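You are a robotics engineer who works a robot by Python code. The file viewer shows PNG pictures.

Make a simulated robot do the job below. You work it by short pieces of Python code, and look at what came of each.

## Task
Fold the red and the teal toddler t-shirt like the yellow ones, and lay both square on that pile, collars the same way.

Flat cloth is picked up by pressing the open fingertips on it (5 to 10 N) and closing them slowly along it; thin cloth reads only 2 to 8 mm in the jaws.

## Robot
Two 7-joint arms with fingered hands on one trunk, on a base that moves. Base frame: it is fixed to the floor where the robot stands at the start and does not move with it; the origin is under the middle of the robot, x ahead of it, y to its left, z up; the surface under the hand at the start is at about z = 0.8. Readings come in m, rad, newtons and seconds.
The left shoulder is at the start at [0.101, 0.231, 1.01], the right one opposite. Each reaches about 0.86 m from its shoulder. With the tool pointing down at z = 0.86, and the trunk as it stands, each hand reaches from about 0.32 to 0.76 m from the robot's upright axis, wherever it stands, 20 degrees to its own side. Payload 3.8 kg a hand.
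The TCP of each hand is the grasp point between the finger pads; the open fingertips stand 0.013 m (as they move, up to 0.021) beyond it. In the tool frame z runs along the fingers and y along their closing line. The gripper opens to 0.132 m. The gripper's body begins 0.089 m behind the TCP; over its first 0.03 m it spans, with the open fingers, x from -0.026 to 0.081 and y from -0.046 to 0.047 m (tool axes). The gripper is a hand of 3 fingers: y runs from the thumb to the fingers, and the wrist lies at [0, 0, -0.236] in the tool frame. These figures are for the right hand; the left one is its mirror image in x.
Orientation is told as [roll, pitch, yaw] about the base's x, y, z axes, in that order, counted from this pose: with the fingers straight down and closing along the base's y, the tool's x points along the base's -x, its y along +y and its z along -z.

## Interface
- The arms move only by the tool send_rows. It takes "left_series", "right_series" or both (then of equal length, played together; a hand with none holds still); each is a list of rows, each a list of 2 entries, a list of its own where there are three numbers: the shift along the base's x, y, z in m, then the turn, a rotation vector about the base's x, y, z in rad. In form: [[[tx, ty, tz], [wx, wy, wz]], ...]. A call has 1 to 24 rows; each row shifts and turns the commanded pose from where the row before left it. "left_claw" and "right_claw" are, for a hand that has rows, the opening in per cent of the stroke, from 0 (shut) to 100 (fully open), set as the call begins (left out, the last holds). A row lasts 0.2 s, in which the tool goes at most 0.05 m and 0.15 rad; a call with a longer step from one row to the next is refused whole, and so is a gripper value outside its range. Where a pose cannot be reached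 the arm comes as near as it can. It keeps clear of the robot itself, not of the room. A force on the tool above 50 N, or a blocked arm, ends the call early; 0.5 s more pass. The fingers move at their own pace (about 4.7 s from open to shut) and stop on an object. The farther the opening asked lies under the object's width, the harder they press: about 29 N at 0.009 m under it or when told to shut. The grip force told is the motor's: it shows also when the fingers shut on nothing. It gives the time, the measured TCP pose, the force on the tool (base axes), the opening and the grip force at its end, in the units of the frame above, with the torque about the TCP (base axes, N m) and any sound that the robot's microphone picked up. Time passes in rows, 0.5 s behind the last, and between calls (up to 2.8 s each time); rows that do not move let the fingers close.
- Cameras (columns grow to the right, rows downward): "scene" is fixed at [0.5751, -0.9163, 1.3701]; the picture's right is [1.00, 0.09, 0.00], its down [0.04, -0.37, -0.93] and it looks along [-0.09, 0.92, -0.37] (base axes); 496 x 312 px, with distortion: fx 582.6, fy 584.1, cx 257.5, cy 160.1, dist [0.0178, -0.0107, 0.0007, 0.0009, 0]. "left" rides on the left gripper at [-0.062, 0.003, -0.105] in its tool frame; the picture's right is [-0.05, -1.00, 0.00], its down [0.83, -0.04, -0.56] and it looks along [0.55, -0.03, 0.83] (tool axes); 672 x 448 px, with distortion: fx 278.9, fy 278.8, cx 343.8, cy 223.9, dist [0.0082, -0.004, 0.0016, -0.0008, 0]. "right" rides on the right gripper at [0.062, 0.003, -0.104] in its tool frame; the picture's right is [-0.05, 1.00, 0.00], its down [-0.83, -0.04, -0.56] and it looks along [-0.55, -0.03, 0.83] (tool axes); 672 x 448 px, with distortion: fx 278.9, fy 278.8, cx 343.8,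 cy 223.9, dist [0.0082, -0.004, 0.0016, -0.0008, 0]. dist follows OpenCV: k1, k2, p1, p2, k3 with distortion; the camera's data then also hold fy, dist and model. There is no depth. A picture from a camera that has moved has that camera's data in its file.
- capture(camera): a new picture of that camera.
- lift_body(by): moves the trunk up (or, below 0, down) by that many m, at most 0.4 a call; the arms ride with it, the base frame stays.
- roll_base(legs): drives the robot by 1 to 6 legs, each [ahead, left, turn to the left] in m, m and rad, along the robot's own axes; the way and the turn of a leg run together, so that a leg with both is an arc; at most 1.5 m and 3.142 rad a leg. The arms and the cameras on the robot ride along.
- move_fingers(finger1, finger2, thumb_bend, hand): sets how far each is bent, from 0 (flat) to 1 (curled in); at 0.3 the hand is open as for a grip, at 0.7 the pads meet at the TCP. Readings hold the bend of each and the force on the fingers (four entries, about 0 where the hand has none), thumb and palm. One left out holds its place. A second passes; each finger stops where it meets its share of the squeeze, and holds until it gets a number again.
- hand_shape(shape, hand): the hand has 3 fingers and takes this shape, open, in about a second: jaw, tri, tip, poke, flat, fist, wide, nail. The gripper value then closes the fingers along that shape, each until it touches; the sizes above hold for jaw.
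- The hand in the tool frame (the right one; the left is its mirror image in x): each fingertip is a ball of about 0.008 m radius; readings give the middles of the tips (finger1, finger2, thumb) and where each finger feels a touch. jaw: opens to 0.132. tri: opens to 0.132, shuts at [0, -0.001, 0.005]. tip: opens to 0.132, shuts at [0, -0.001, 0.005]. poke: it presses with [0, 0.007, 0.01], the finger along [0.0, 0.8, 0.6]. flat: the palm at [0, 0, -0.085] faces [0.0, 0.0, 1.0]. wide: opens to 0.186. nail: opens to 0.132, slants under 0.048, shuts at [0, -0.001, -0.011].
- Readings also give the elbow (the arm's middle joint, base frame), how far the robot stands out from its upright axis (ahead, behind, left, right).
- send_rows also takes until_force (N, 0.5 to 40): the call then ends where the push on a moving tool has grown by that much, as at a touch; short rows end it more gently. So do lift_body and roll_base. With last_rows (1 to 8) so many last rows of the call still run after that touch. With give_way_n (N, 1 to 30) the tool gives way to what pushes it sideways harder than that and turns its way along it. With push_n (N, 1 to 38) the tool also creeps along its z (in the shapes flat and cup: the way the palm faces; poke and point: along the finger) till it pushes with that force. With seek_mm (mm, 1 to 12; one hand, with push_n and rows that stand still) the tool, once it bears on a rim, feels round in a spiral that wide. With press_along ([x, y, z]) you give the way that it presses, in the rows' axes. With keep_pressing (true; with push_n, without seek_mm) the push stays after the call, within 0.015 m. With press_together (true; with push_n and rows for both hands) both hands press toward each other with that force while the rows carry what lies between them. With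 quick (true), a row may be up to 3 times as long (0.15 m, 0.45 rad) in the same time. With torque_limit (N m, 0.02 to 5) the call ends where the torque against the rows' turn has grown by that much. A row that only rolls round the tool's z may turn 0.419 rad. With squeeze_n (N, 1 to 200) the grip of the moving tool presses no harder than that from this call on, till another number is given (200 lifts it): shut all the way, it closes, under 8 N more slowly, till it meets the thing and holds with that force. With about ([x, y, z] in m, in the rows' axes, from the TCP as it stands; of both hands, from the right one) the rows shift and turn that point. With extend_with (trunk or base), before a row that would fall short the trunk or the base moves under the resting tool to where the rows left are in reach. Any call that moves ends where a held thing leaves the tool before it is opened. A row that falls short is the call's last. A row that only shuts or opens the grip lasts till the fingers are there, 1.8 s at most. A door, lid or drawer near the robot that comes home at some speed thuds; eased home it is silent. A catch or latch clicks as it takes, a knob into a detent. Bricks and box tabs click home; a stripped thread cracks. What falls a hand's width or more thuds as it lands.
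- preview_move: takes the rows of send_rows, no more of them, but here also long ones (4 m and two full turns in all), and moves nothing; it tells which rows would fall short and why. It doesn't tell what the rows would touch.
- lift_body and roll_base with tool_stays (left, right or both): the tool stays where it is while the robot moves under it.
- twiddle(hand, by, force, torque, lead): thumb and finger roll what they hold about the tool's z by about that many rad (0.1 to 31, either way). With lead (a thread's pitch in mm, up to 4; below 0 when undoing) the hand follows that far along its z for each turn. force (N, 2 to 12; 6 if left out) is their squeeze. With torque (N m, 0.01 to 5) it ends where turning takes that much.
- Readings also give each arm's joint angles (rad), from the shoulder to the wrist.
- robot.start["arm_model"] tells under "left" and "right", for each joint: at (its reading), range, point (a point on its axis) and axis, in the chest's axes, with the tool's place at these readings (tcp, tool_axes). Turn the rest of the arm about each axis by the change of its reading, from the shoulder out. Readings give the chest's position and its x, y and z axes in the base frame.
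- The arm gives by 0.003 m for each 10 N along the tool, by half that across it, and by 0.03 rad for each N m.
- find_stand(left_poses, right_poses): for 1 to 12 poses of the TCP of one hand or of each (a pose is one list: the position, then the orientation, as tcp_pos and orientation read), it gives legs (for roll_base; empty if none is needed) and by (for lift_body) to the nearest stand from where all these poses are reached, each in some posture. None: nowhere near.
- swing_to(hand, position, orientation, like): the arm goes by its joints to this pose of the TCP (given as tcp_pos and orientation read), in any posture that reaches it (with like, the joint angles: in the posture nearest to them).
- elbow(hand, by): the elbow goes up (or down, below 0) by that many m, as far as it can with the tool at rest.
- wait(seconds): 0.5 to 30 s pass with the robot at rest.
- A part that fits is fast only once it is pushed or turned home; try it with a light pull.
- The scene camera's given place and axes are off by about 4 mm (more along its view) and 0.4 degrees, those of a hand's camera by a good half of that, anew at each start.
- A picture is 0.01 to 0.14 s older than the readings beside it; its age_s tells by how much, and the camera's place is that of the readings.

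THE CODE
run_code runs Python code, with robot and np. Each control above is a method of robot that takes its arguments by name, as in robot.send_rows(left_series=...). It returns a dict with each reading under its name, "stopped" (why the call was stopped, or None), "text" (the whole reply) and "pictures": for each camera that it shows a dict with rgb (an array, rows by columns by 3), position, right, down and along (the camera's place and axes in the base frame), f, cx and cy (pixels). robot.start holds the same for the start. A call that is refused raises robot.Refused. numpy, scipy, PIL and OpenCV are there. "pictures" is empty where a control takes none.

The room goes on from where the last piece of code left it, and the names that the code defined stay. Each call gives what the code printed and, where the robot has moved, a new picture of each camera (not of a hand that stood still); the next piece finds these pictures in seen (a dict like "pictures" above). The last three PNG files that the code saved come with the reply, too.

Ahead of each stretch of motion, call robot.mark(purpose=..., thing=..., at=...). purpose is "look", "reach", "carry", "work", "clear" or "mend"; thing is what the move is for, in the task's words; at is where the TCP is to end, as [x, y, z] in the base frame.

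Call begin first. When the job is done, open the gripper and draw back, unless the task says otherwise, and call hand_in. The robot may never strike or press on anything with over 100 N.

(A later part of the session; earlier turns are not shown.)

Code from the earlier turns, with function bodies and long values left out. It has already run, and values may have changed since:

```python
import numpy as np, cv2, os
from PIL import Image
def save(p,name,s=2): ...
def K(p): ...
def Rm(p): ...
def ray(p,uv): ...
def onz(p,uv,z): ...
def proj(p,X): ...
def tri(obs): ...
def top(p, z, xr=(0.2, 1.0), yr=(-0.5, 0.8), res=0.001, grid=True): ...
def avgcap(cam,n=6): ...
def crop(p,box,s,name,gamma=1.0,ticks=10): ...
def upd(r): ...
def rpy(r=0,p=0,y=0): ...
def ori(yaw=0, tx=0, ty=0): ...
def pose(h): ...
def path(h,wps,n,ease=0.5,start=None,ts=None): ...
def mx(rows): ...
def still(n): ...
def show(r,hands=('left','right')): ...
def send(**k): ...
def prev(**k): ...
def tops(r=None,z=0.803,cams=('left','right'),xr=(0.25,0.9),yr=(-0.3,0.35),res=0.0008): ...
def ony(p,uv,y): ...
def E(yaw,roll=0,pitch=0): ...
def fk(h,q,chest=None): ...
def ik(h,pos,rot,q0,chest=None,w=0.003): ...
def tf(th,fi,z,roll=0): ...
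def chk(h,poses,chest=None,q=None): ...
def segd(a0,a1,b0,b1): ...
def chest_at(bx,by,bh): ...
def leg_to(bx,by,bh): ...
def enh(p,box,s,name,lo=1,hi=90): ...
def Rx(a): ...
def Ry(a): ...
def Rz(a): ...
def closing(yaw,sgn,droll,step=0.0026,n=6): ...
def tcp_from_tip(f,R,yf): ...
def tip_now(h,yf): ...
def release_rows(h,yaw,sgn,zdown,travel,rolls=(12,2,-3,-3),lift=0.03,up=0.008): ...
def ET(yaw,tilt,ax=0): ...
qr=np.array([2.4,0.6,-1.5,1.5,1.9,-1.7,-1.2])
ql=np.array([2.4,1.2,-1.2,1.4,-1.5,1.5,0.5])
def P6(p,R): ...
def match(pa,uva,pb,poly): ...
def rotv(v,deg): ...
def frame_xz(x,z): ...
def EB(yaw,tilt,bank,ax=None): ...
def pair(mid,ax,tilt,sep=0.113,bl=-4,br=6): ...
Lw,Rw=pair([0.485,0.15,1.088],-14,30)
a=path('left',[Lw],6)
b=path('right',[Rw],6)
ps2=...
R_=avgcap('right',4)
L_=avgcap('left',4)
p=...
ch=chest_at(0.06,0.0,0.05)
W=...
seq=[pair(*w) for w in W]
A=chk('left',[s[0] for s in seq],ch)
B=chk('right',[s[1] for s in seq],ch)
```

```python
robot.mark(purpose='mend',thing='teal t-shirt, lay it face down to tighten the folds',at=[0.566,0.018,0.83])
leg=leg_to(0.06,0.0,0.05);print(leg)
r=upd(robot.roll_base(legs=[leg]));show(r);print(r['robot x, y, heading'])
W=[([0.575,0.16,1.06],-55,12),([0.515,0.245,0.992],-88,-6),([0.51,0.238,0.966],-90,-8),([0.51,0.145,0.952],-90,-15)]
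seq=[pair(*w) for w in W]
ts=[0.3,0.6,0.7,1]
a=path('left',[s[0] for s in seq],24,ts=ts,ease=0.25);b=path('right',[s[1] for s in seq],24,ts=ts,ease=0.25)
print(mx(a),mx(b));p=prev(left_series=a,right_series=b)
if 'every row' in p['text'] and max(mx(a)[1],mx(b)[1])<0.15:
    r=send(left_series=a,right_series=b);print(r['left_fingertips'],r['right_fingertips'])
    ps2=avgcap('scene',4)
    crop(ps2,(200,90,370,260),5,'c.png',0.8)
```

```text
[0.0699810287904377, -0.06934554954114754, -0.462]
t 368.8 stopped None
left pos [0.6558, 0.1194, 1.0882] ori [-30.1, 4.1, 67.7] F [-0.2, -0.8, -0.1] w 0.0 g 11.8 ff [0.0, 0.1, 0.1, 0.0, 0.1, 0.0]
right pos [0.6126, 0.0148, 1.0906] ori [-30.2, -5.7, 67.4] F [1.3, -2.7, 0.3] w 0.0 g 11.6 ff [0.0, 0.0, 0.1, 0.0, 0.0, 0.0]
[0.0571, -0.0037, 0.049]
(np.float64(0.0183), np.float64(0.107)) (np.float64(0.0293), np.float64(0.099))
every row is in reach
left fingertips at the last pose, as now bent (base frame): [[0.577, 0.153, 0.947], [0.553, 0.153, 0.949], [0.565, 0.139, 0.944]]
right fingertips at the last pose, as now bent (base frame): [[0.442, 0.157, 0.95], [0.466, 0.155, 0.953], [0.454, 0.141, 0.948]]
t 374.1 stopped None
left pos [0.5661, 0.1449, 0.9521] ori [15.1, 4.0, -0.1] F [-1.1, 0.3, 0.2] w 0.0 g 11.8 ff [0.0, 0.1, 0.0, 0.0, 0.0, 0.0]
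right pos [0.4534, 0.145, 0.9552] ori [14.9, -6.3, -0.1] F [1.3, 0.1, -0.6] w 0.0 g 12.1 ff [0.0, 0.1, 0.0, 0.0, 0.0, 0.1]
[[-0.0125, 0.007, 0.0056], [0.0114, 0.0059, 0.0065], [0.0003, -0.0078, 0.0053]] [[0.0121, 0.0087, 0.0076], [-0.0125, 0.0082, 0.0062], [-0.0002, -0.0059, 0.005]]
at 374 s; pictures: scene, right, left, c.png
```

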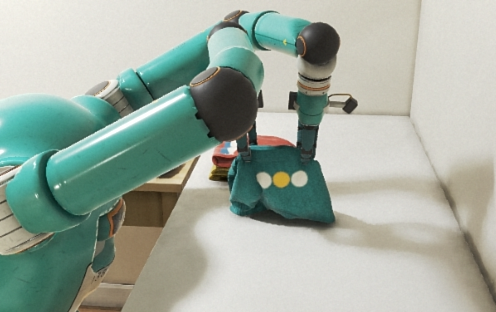

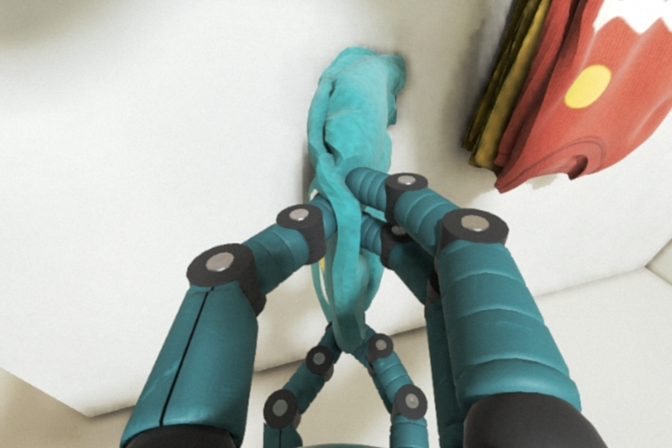

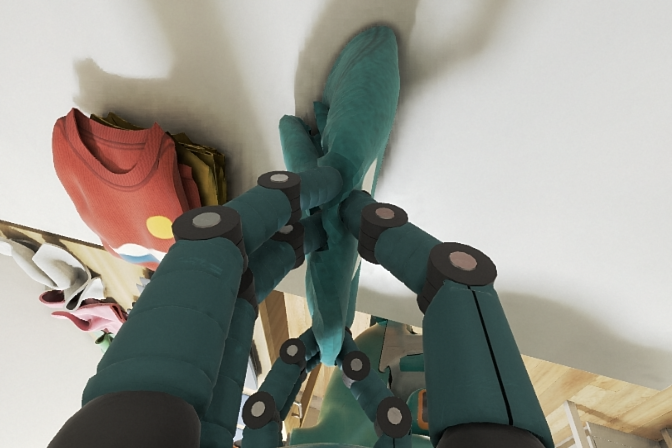

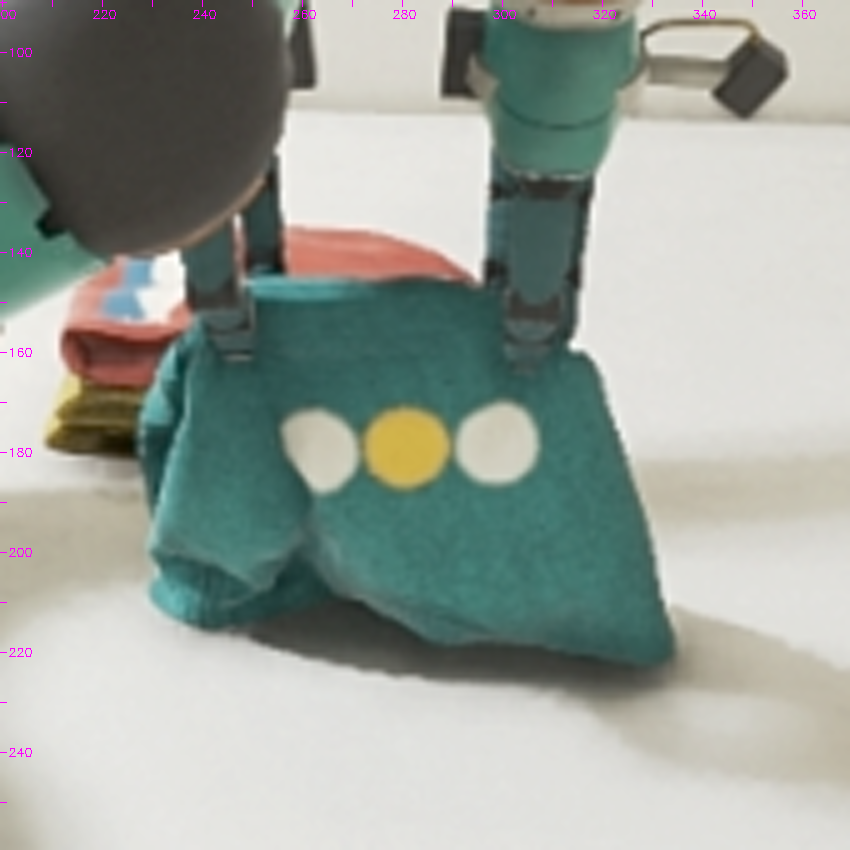

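```python
W=[([0.51,0.065,0.915],-90,-22),([0.51,0.02,0.865],-90,-26),([0.51,0.005,0.828],-90,-27)]
seq=[pair(*w) for w in W]
chk('right',[s[1] for s in seq]);chk('left',[s[0] for s in seq])
a=path('left',[s[0] for s in seq],13,ease=0.4);b=path('right',[s[1] for s in seq],13,ease=0.4)
print(mx(a),mx(b));p=prev(left_series=a,right_series=b)
if 'every row' in p['text'] and max(mx(a)[1],mx(b)[1])<0.15:
    r=send(left_series=a,right_series=b);print(r['left_fingertips'],r['right_fingertips'])
    ps2=avgcap('scene',4)
    crop(ps2,(210,170,360,280),6,'c.png',0.8)
    tops(z=0.815)
```

```text
right [0.454 0.065 0.918] q [ 2.43  0.97 -1.3   2.13  1.82 -1.21  0.2 ] err 0.0000 sw 0.353 elbow [ 0.46 -0.32  1.12]
right [0.454 0.02  0.868] q [ 2.28  1.15 -1.33  2.32  1.69 -1.07  0.17] err 0.0000 sw 0.304 elbow [ 0.45 -0.38  1.09]
right [0.454 0.005 0.831] q [ 2.19  1.2  -1.37  2.37  1.58 -1.01  0.17] err 0.0000 sw 0.288 elbow [ 0.44 -0.4   1.07]
left [0.566 0.065 0.915] q [ 2.56  0.62 -1.61  1.37 -1.19  1.89 -0.41] err 0.0000 sw 0.519 elbow [0.45 0.24 1.14]
left [0.566 0.02  0.865] q [ 2.51  0.42 -1.66  1.23 -1.23  1.87 -0.38] err 0.0000 sw 0.540 elbow [0.45 0.18 1.11]
left [0.566 0.005 0.828] q [ 2.46  0.35 -1.68  1.18 -1.25  1.83 -0.36] err 0.0000 sw 0.548 elbow [0.46 0.17 1.09]
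(np.float64(0.0187), np.float64(0.025)) (np.float64(0.0187), np.float64(0.026))
every row is in reach
left fingertips at the last pose, as now bent (base frame): [[0.578, 0.015, 0.825], [0.554, 0.014, 0.825], [0.565, 0.001, 0.82]]
right fingertips at the last pose, as now bent (base frame): [[0.441, 0.016, 0.827], [0.465, 0.015, 0.83], [0.454, 0.002, 0.823]]
t 378.5 stopped None
left pos [0.5668, 0.005, 0.8281] ori [26.8, 3.9, 0.1] F [-1.7, 0.7, 0.8] w 0.0 g 12.2 ff [0.0, 0.0, 0.0, 0.1, 0.1, 0.0]
right pos [0.4534, 0.0055, 0.8311] ori [27.1, -5.7, 0.1] F [1.4, 0.2, 0.1] w 0.0 g 12.5 ff [0.1, 0.0, 0.1, 0.0, 0.0, 0.0]
[[-0.0125, 0.007, 0.0056], [0.0114, 0.0059, 0.0065], [0.0003, -0.0078, 0.0053]] [[0.0121, 0.0087, 0.0076], [-0.0125, 0.0082, 0.0062], [-0.0002, -0.0059, 0.005]]
at 379 s; pictures: scene, right, left, c.png, top_left.png, top_right.png
```

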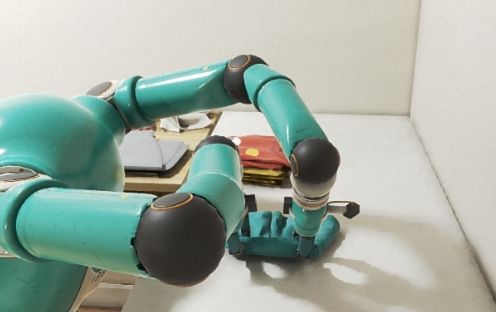

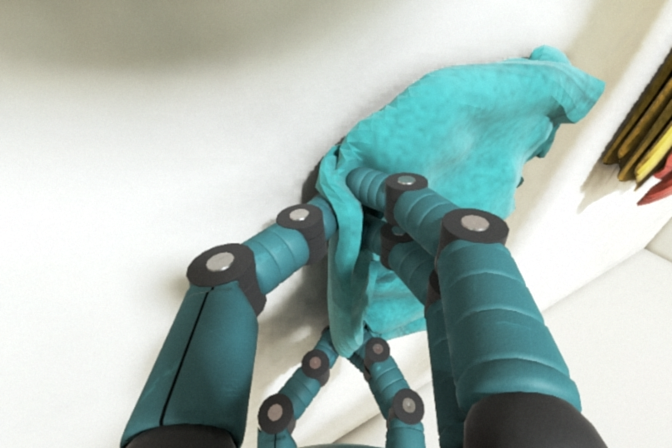

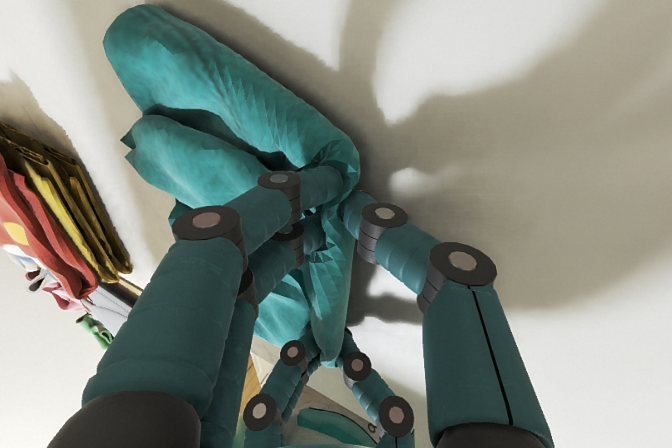

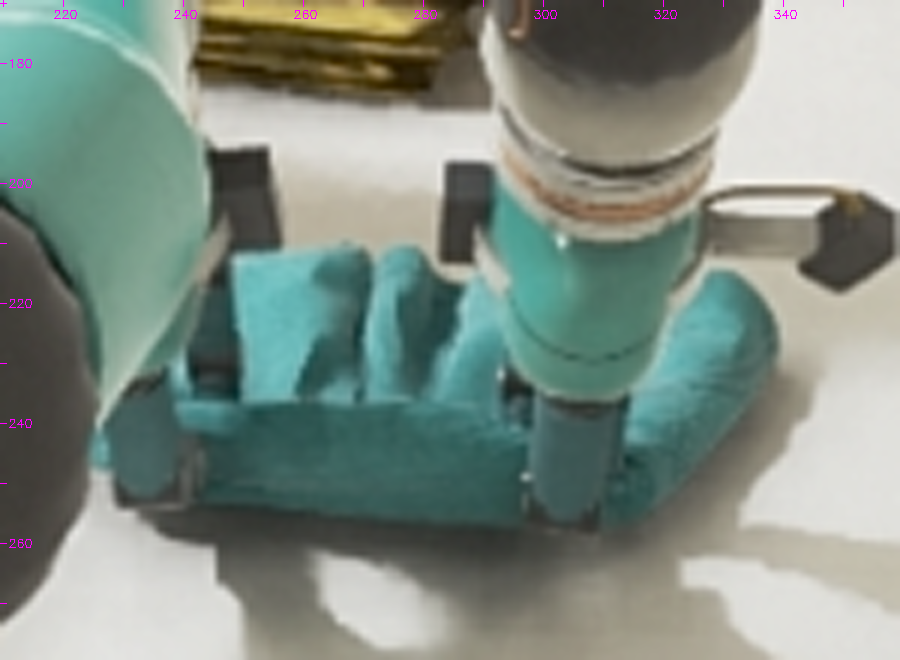

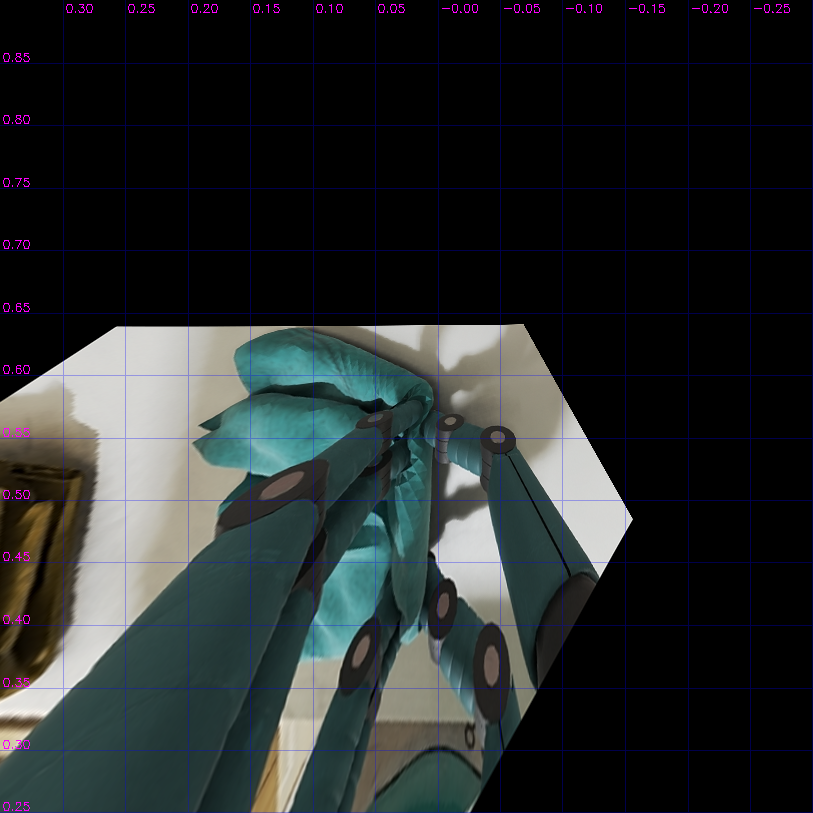

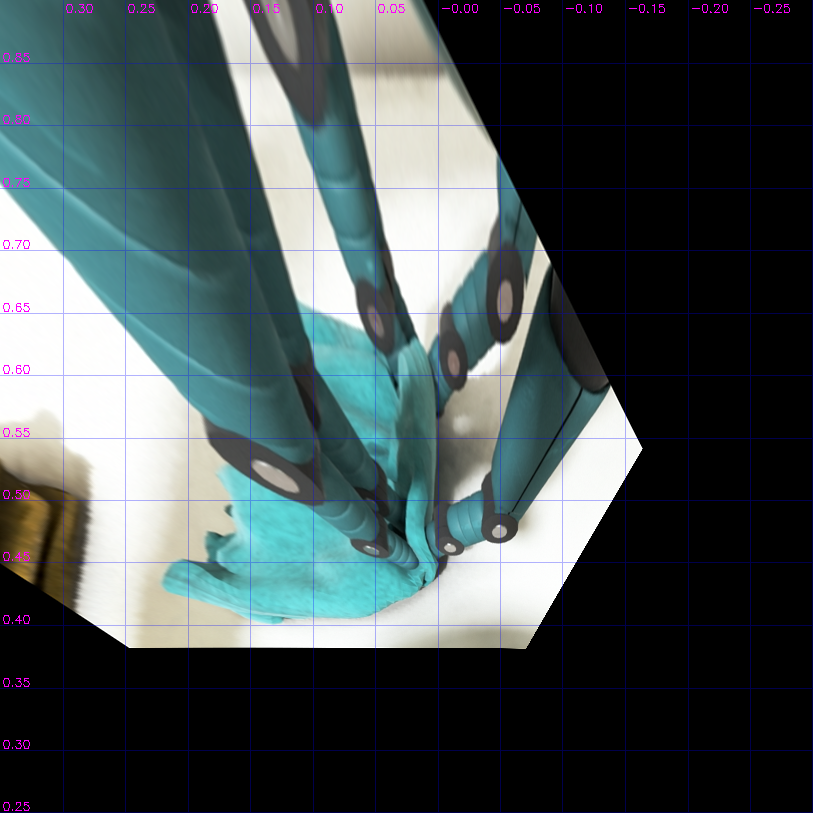

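```python
W=[([0.51,0.006,0.836],-90,-26),([0.51,-0.008,0.848],-90,-20),([0.51,0.03,0.905],-90,-8)]
seq=[pair(*w) for w in W]
lw=[s[0] for s in seq]+[([0.575,0.15,0.92],E(0,0))]
rw=[s[1] for s in seq]+[([0.45,0.15,0.92],E(0,0))]
ts=[0.2,0.38,0.6,1]
a=path('left',lw,20,ts=ts,ease=0.15);b=path('right',rw,20,ts=ts,ease=0.15)
print(mx(a),mx(b));p=prev(left_series=a,right_series=b)
if 'every row' in p['text']:
    robot.mark(purpose='mend',thing='teal t-shirt, hem corners',at=[0.575,0.15,0.92])
    r=send(left_series=a,right_series=b,left_claw=25,right_claw=25,squeeze_n=200)
    ps2=avgcap('scene',6)
    crop(ps2,(210,170,360,280),6,'c.png',0.8)
    tops(z=0.82,xr=(0.35,0.69),yr=(-0.06,0.28),res=0.0004)
```

```text
(np.float64(0.0208), np.float64(0.052)) (np.float64(0.021), np.float64(0.052))
every row is in reach
left fingertips at the last pose, as now bent (base frame): [[0.586, 0.157, 0.914], [0.562, 0.156, 0.913], [0.574, 0.142, 0.915]]
right fingertips at the last pose, as now bent (base frame): [[0.438, 0.159, 0.913], [0.462, 0.158, 0.914], [0.45, 0.144, 0.915]]
t 383.0 stopped None
left pos [0.5747, 0.1507, 0.9194] ori [0.1, 0.2, -0.3] F [0.2, 0.6, 0.4] w 0.0338 g 0.2 ff [0.0, 0.1, 0.0, 0.0, 0.0, 0.0]
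right pos [0.4497, 0.15, 0.9193] ori [0.2, -0.1, 0.1] F [-0.1, -0.1, -0.3] w 0.0338 g 0.1 ff [0.1, 0.1, 0.0, 0.0, 0.1, 0.0]
at 383 s; pictures: scene, right, left, c.png, top_left.png, top_right.png
```

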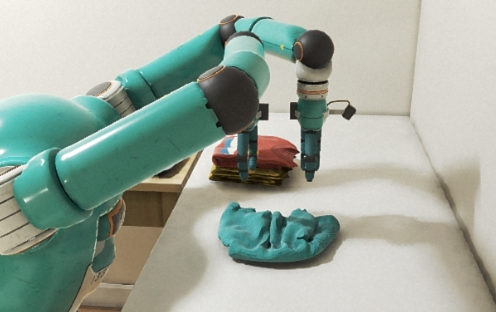

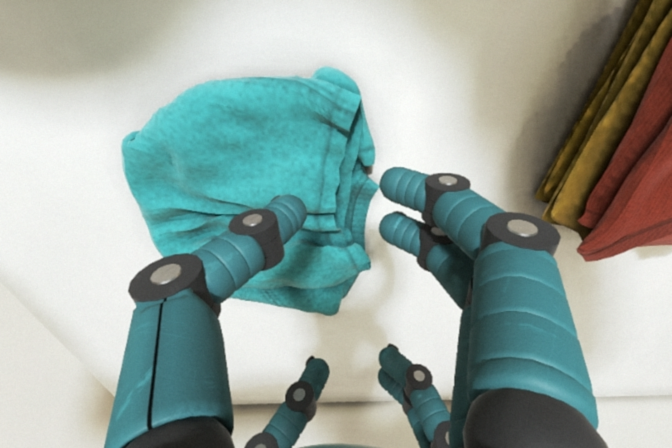

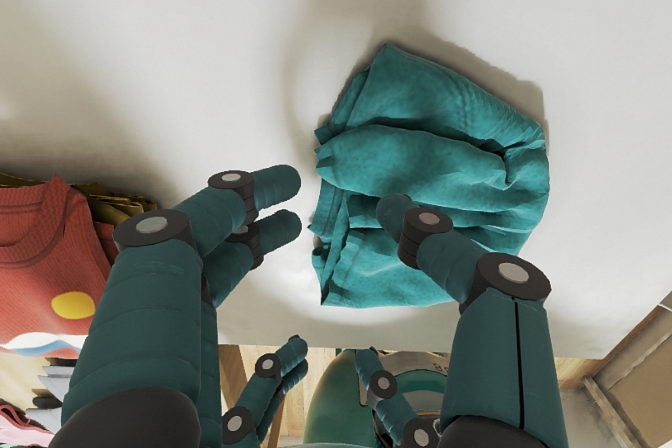

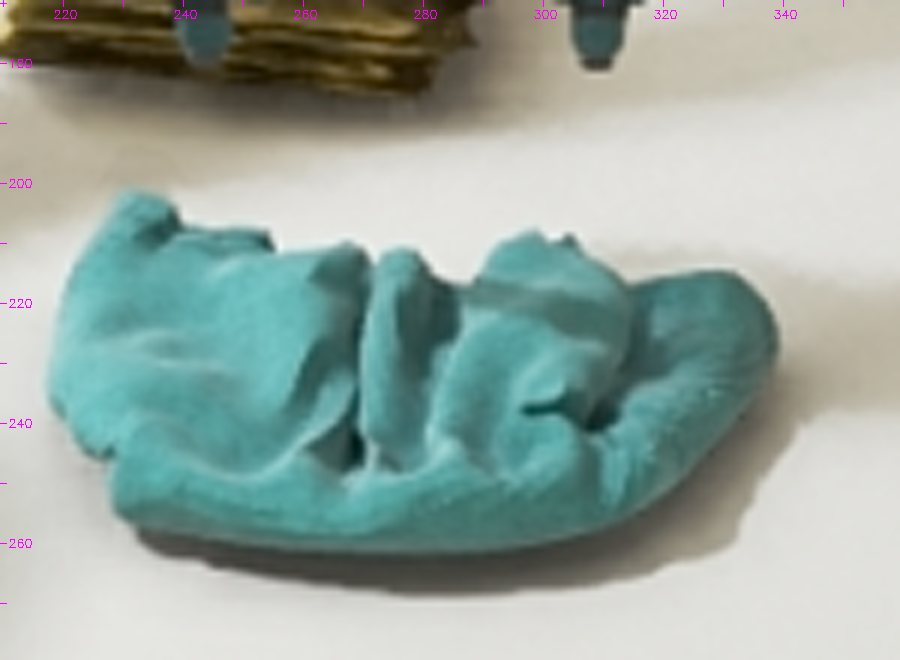

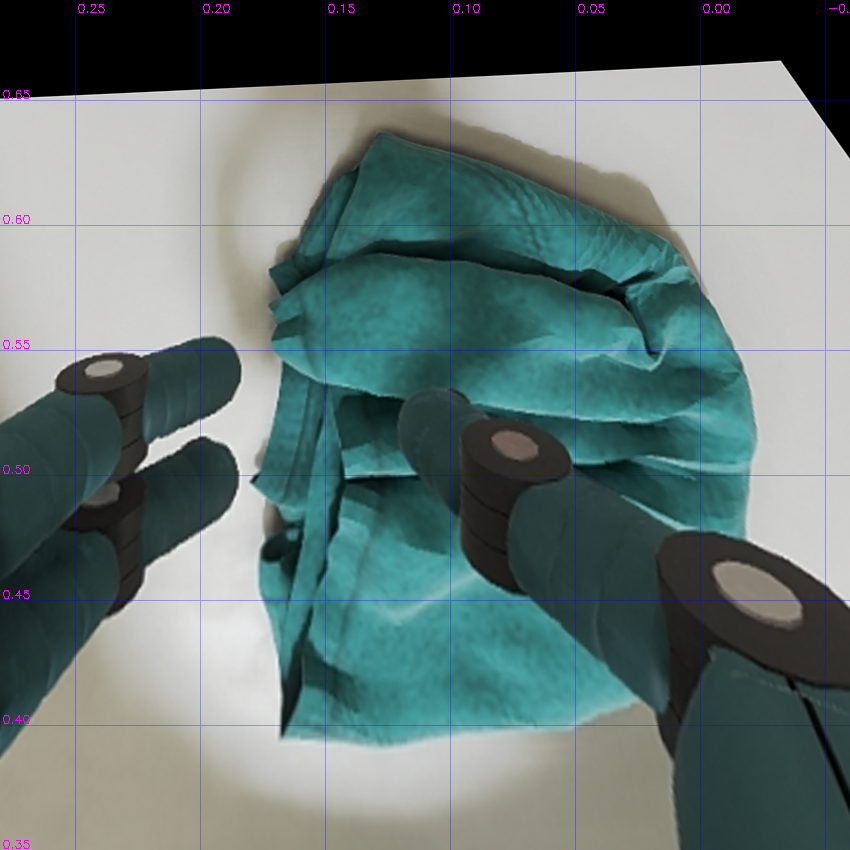

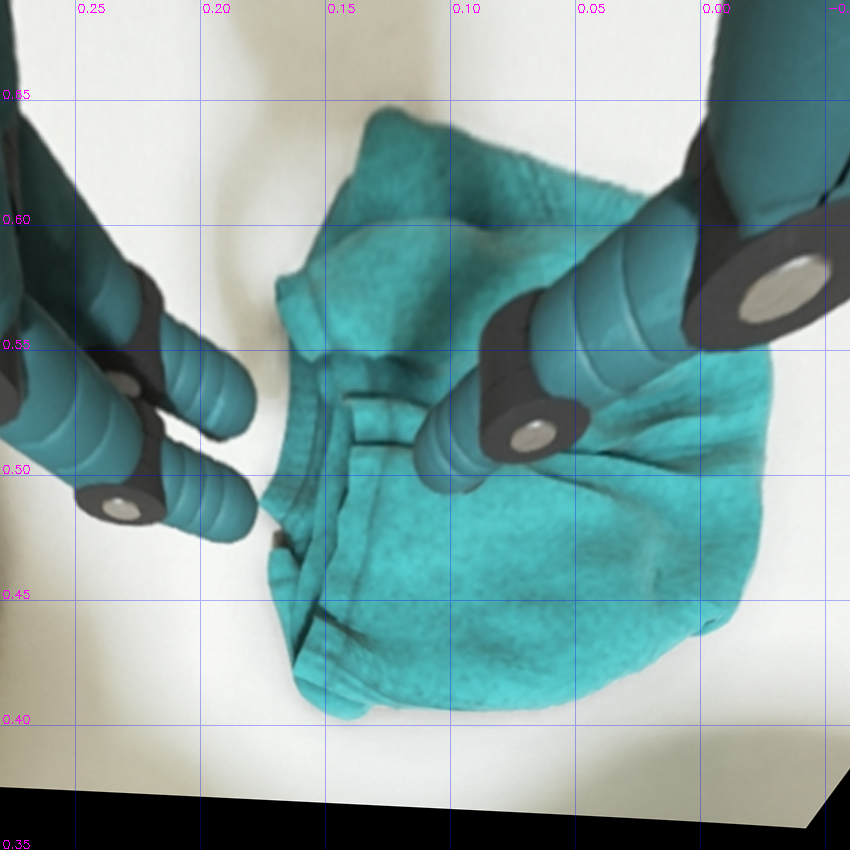

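```python
L_=avgcap('left',8);R_=avgcap('right',8)
enh(L_,(295,30,475,320),4,'a.png');enh(R_,(250,55,400,320),4,'b.png')
print('near',tri([(L_,(322,305)),(R_,(360,96))]),tri([(L_,(322,305)),(ps2,(232,202))]))
print('far',tri([(L_,(317,150)),(R_,(370,267))]),tri([(L_,(317,166)),(ps2,(299,208))]))
print('pleat',tri([(L_,(350,228)),(R_,(337,214))]),tri([(L_,(350,228)),(ps2,(268,210))]))
print('far shoulder',tri([(L_,(388,43)),(R_,(333,313))]))
print('neck near',tri([(L_,(308,228)),(R_,(378,186))]))
```

```text
near (array([0.41775967, 0.16336783, 0.83915226]), [array([ 1.5, -0. ]), array([ 2.5, -0.1])]) (array([0.41890755, 0.16455624, 0.83886203]), [array([ 0.4, -1.1]), array([-0.3, -0.4])])
far (array([0.57037021, 0.16947307, 0.8269587 ]), [array([ 0.4, -0. ]), array([0.3, 0. ])]) (array([0.55854877, 0.16975788, 0.82806858]), [array([0., 0.]), array([0., 0.])])
pleat (array([0.50648153, 0.14206599, 0.83182647]), [array([0.2, 0. ]), array([ 0.2, -0. ])]) (array([0.50000338, 0.14310103, 0.83071883]), [array([-1.4,  5.4]), array([1.9, 1.5])])
far shoulder (array([0.63712517, 0.12809266, 0.82536797]), [array([-1.6, -0.1]), array([-0.9,  0.1])])
neck near (array([0.49211465, 0.17827582, 0.81363786]), [array([ 1.5, -0. ]), array([1.7, 0. ])])
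at 383 s; pictures: a.png, b.png
```

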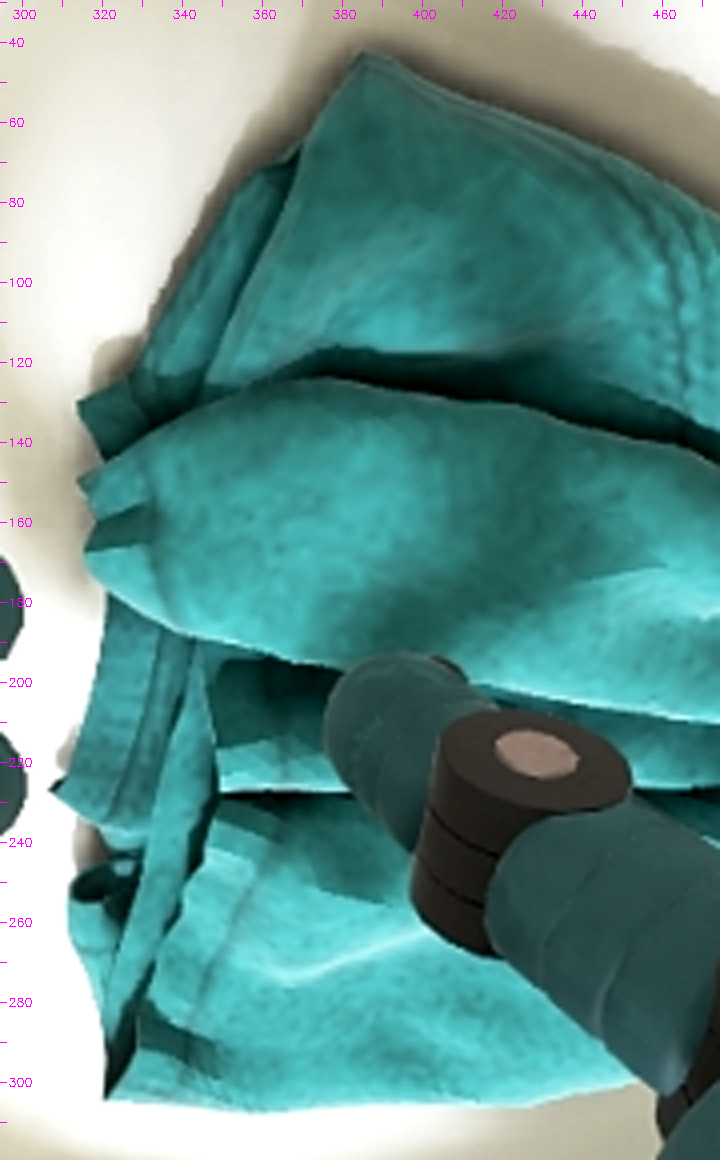

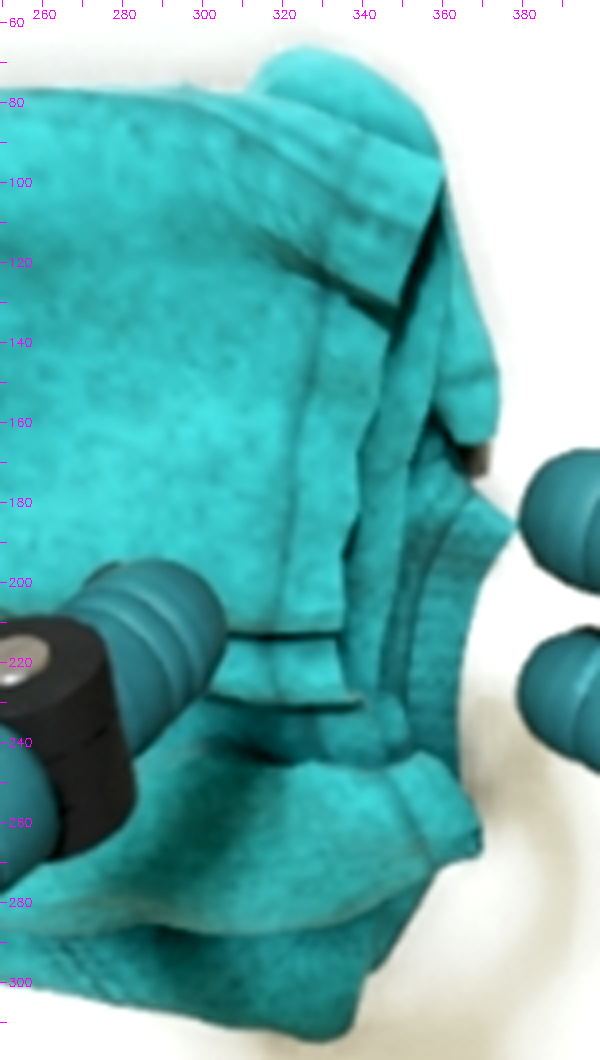

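```python
lw=[([0.562,0.18,0.885],E(0,-24)),([0.558,0.177,0.845],E(0,-33))]
rw=[([0.43,0.11,0.92],E(0,0))]
chk('left',lw)
a=path('left',lw,9);b=path('right',rw,9)
print(mx(a),mx(b));p=prev(left_series=a,right_series=b)
if 'every row' in p['text']:
    robot.mark(purpose='mend',thing='teal t-shirt, far hem corner',at=[0.558,0.156,0.832])
    r=send(left_series=a,right_series=b,left_claw=35)
    L_=avgcap('left',5);R_=avgcap('right',5)
    enh(L_,(240,100,460,330),4,'a.png');enh(R_,(300,160,480,360),4,'b.png')
```

```text
left [0.562 0.18  0.885] q [ 2.29  1.43 -1.49  1.84 -1.    1.26 -0.76] err 0.0000 sw 0.423 elbow [0.34 0.48 1.09]
left [0.558 0.177 0.845] q [ 2.14  1.49 -1.49  1.88 -0.92  1.07 -0.9 ] err 0.0000 sw 0.413 elbow [0.33 0.5  1.07]
(np.float64(0.0161), np.float64(0.082)) (np.float64(0.0063), np.float64(0.001))
every row is in reach
left fingertips at the last pose, as now bent (base frame): [[0.57, 0.195, 0.828], [0.546, 0.195, 0.828], [0.558, 0.153, 0.856]]
right fingertips at the last pose, as now bent (base frame): [[0.418, 0.135, 0.915], [0.442, 0.135, 0.915], [0.43, 0.085, 0.916]]
t 385.4 stopped None
left pos [0.558, 0.1764, 0.845] ori [-33.2, 0.1, 0.2] F [0.3, 0.3, 0.4] w 0.0461 g 0.0 ff [0.0, 0.0, 0.1, 0.0, 0.0, 0.2]
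right pos [0.4305, 0.1097, 0.9206] ori [-0.3, -0.1, 0.1] F [-0.1, 0.2, -0.4] w 0.0338 g 0.1 ff [0.1, 0.0, 0.0, 0.0, 0.0, 0.0]
at 385 s; pictures: scene, right, left, a.png, b.png
```

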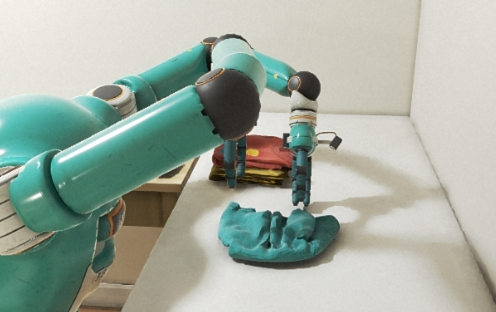

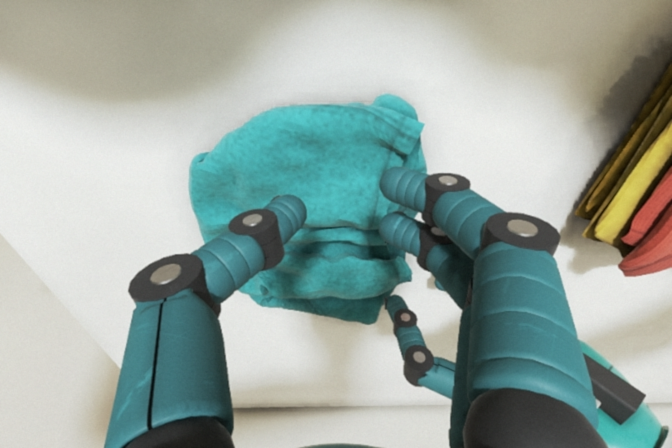

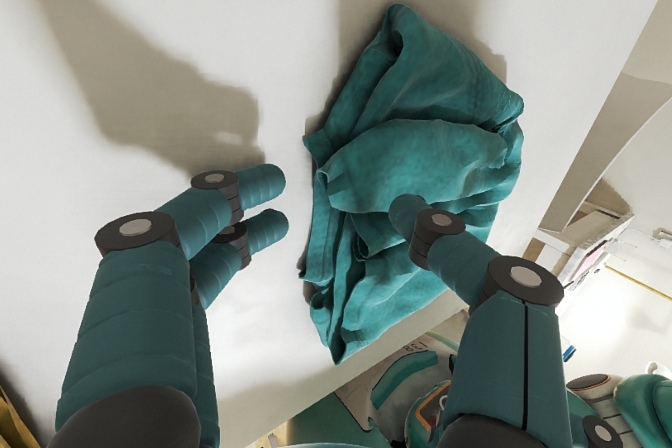

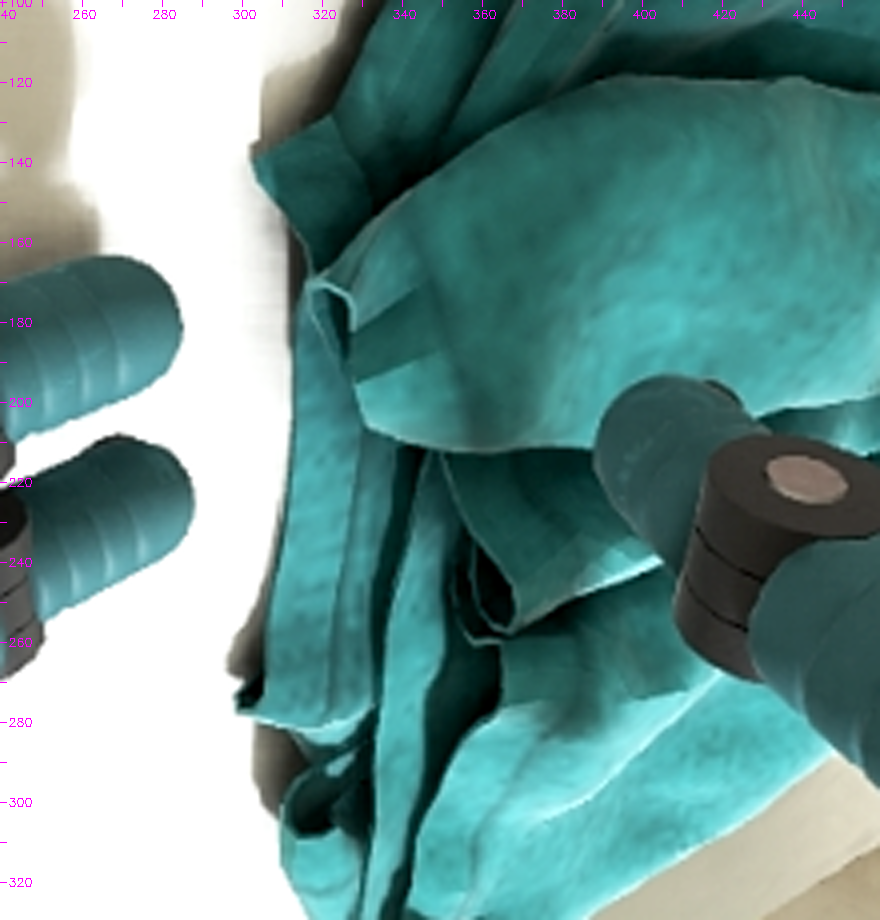

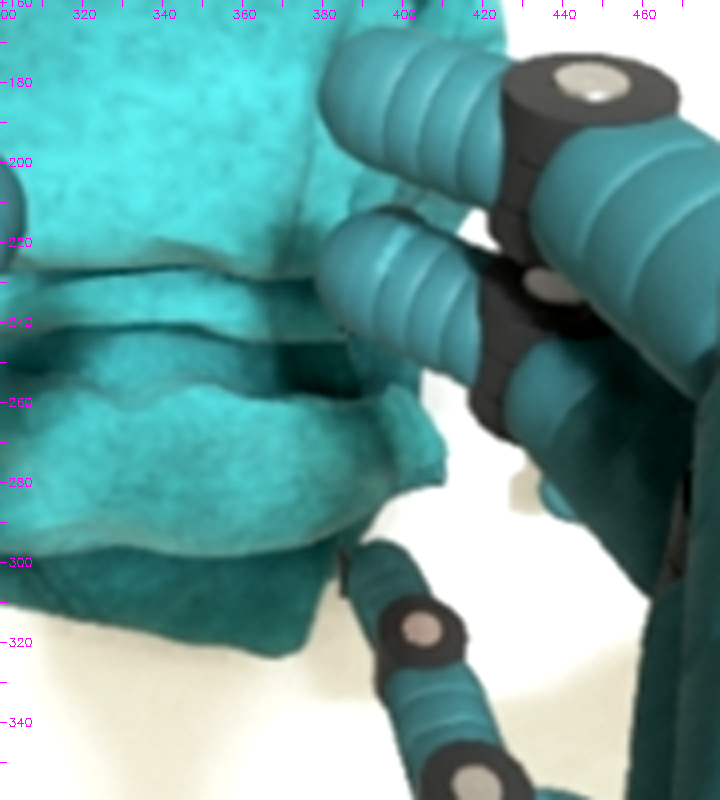

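```python
a=[[[0.0005,-0.0028,-0.0016],[0,0,0]] for i in range(8)]+still(2)
r=send(left_series=a,left_claw=0,squeeze_n=12);print(r['left_fingertips'])
L_=avgcap('left',4)
enh(L_,(240,100,460,330),4,'a.png')
```

```text
t 388.5 stopped None
left pos [0.5616, 0.1543, 0.8326] ori [-33.1, 0.1, 0.2] F [0.5, 0.3, 0.4] w 0.0 g 12.1 ff [0.0, 0.1, 0.1, 0.1, 0.0, 0.0]
right pos [0.4305, 0.1097, 0.9206] ori [-0.4, -0.1, 0.1] F [0.0, 0.0, -0.4] w 0.0338 g 0.1 ff [0.0, 0.0, 0.1, 0.1, 0.1, 0.1]
[[-0.012, 0.0036, 0.006], [0.012, 0.0003, 0.0048], [-0.0001, -0.0024, 0.0034]]
at 389 s; pictures: scene, left, a.png
```

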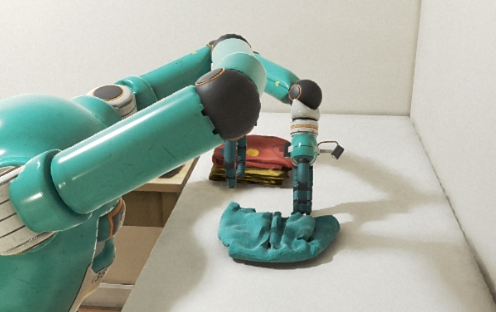

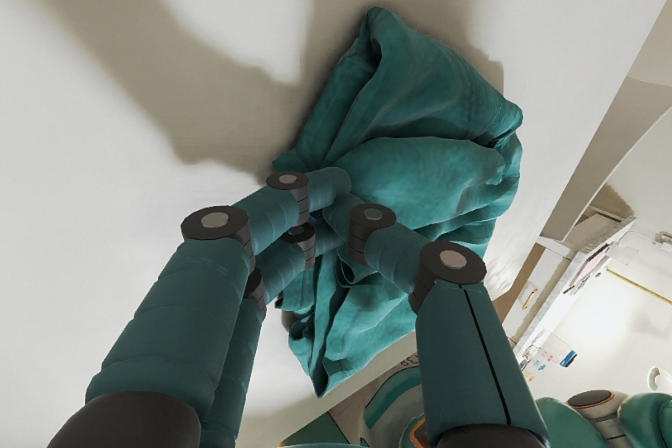

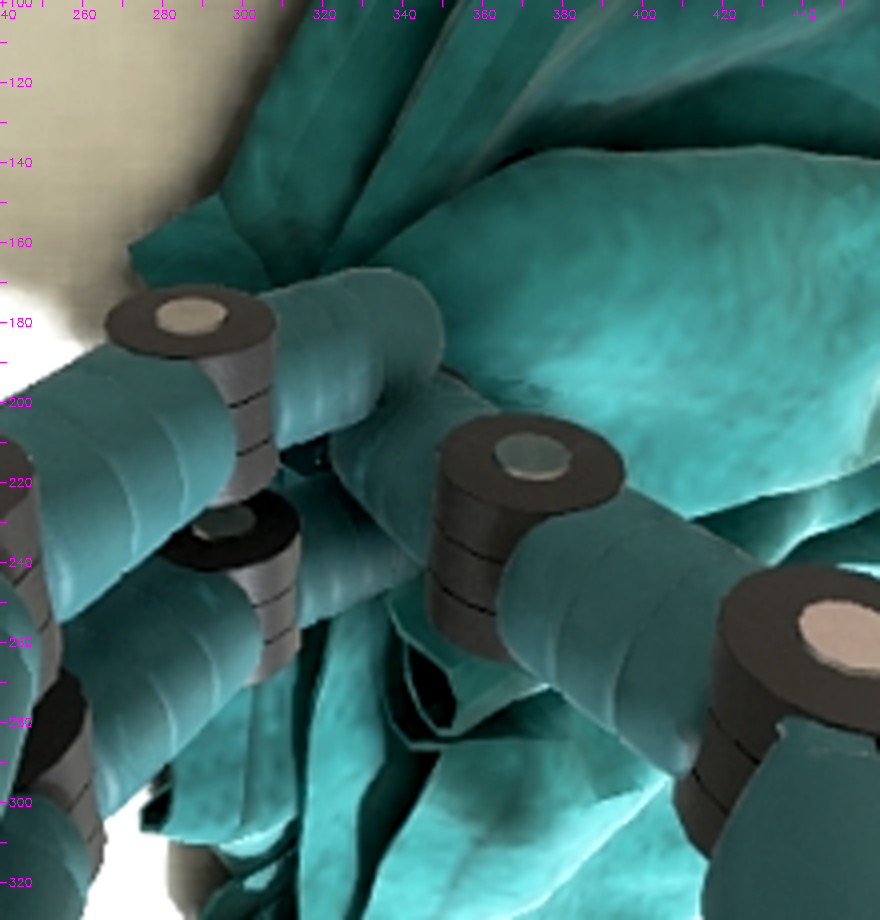

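```python
lw=[([0.562,0.16,0.868],E(15,-25)),([0.563,0.14,0.885],E(55,-8)),([0.563,0.127,0.868],E(90,0))]
a=path('left',lw,16,ease=0.3)
print(mx(a));p=prev(left_series=a)
if 'every row' in p['text'] and mx(a)[1]<0.15:
    robot.mark(purpose='mend',thing='teal t-shirt, far side of the hem half',at=[0.563,0.127,0.826])
    r=send(left_series=a,left_claw=42,squeeze_n=200)
    L_=avgcap('left',5);ps2=avgcap('scene',5)
    Image.fromarray(top(L_,0.835,(0.42,0.68),(-0.02,0.22),0.0003)).save('a.png')
    crop(ps2,(250,170,350,270),8,'c.png',0.8)
```

```text
(np.float64(0.0124), np.float64(0.122))
every row is in reach
left fingertips at the last pose, as now bent (base frame): [[0.56, 0.139, 0.862], [0.563, 0.115, 0.863], [0.565, 0.127, 0.864]]
t 394.0 stopped None
left pos [0.563, 0.1269, 0.8673] ori [0.0, -0.3, 90.2] F [0.3, 0.2, 0.5] w 0.0551 g 0.0 ff [0.0, 0.1, 0.0, 0.0, 0.0, 0.1]
right pos [0.4306, 0.1096, 0.9206] ori [-0.4, -0.1, 0.1] F [-0.1, -0.2, -0.3] w 0.0338 g 0.0 ff [0.0, 0.1, 0.0, 0.0, 0.1, 0.0]
at 394 s; pictures: scene, left, a.png, c.png
```

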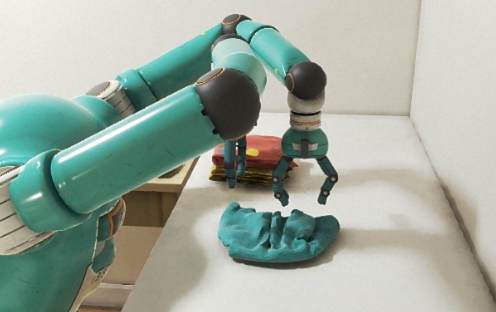

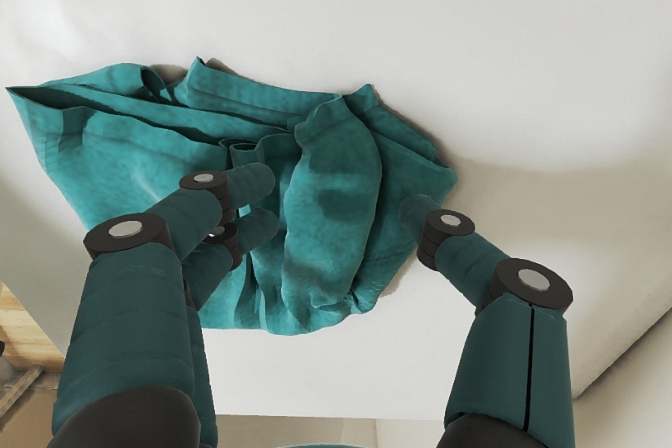

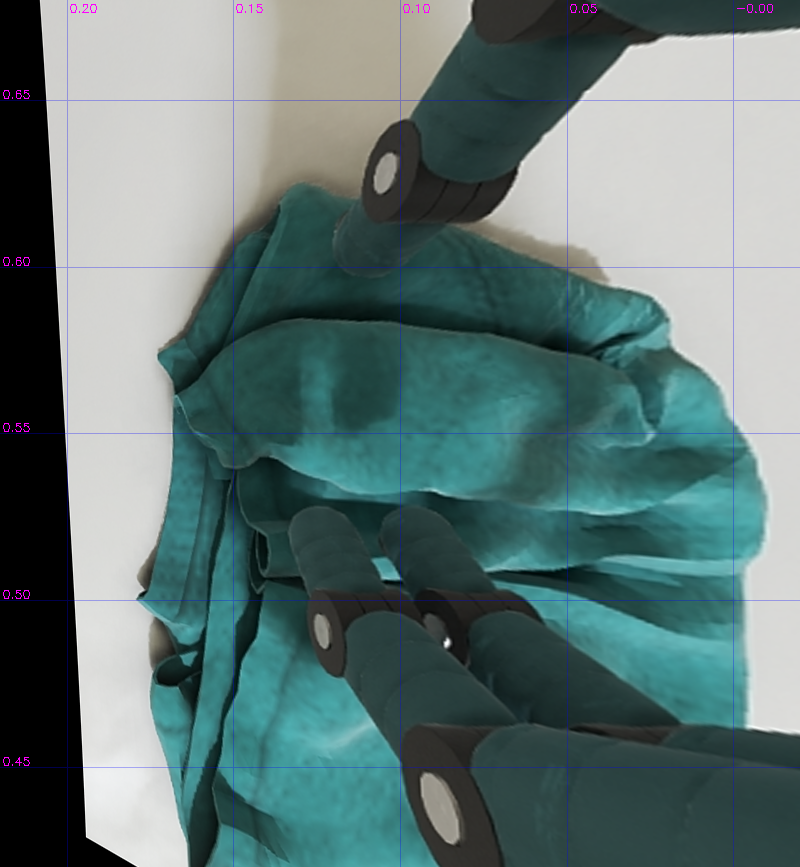

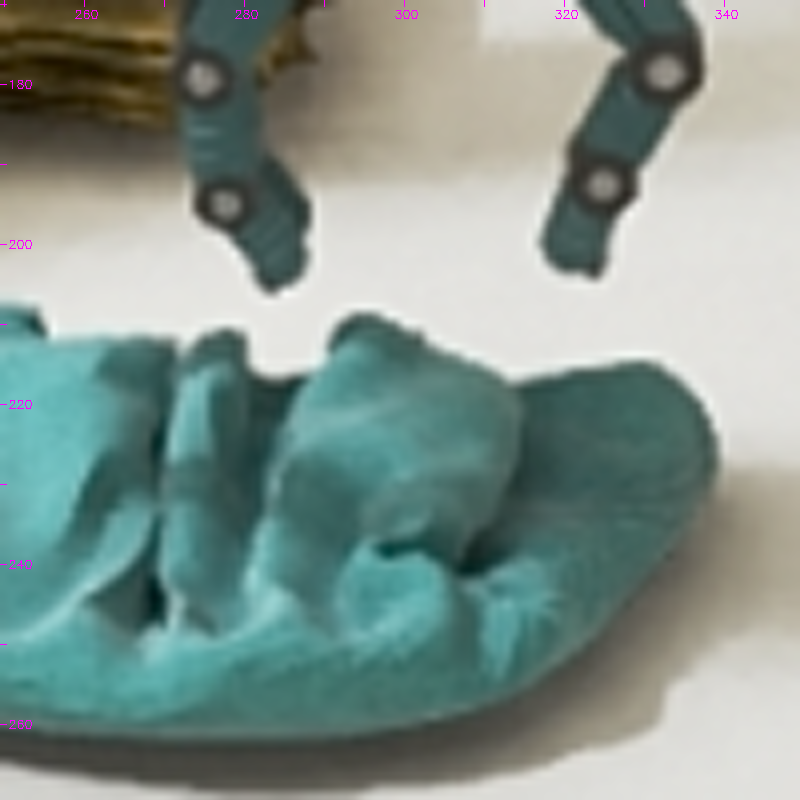

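```python
r=send(left_series=path('left',[([0.5575,0.126,0.8255],E(90,-2))],5))
a=[[[0.0016,0,0],[0,0,0]] for i in range(10)]+still(2)
r=send(left_series=a,left_claw=0,squeeze_n=12);print(r['left_fingertips'])
L_=avgcap('left',4)
enh(L_,(240,80,460,330),4,'a.png')
```

```text
t 395.5 stopped None
left pos [0.5578, 0.1262, 0.826] ori [-2.0, 0.2, 90.1] F [0.6, 0.5, 0.7] w 0.0551 g 0.0 ff [0.0, 0.0, 0.1, 0.0, 0.1, 0.0]
right pos [0.4306, 0.1096, 0.9206] ori [-0.3, -0.1, 0.1] F [0.0, 0.0, -0.4] w 0.0338 g 0.0 ff [0.0, 0.0, 0.0, 0.0, 0.1, 0.0]
t 398.1 stopped None
left pos [0.5736, 0.1267, 0.8264] ori [-2.0, 0.3, 90.1] F [0.0, 0.4, 0.7] w 0.0 g 12.4 ff [0.1, 0.0, 0.1, 0.1, 0.0, 0.0]
right pos [0.4305, 0.1097, 0.9206] ori [-0.4, -0.1, 0.1] F [0.1, -0.1, -0.3] w 0.0338 g 0.0 ff [0.0, 0.0, 0.1, 0.0, 0.1, 0.0]
[[-0.0116, 0.0056, 0.0068], [0.0119, 0.0065, 0.0071], [-0.0004, -0.0119, 0.005]]
at 398 s; pictures: scene, left, a.png
```

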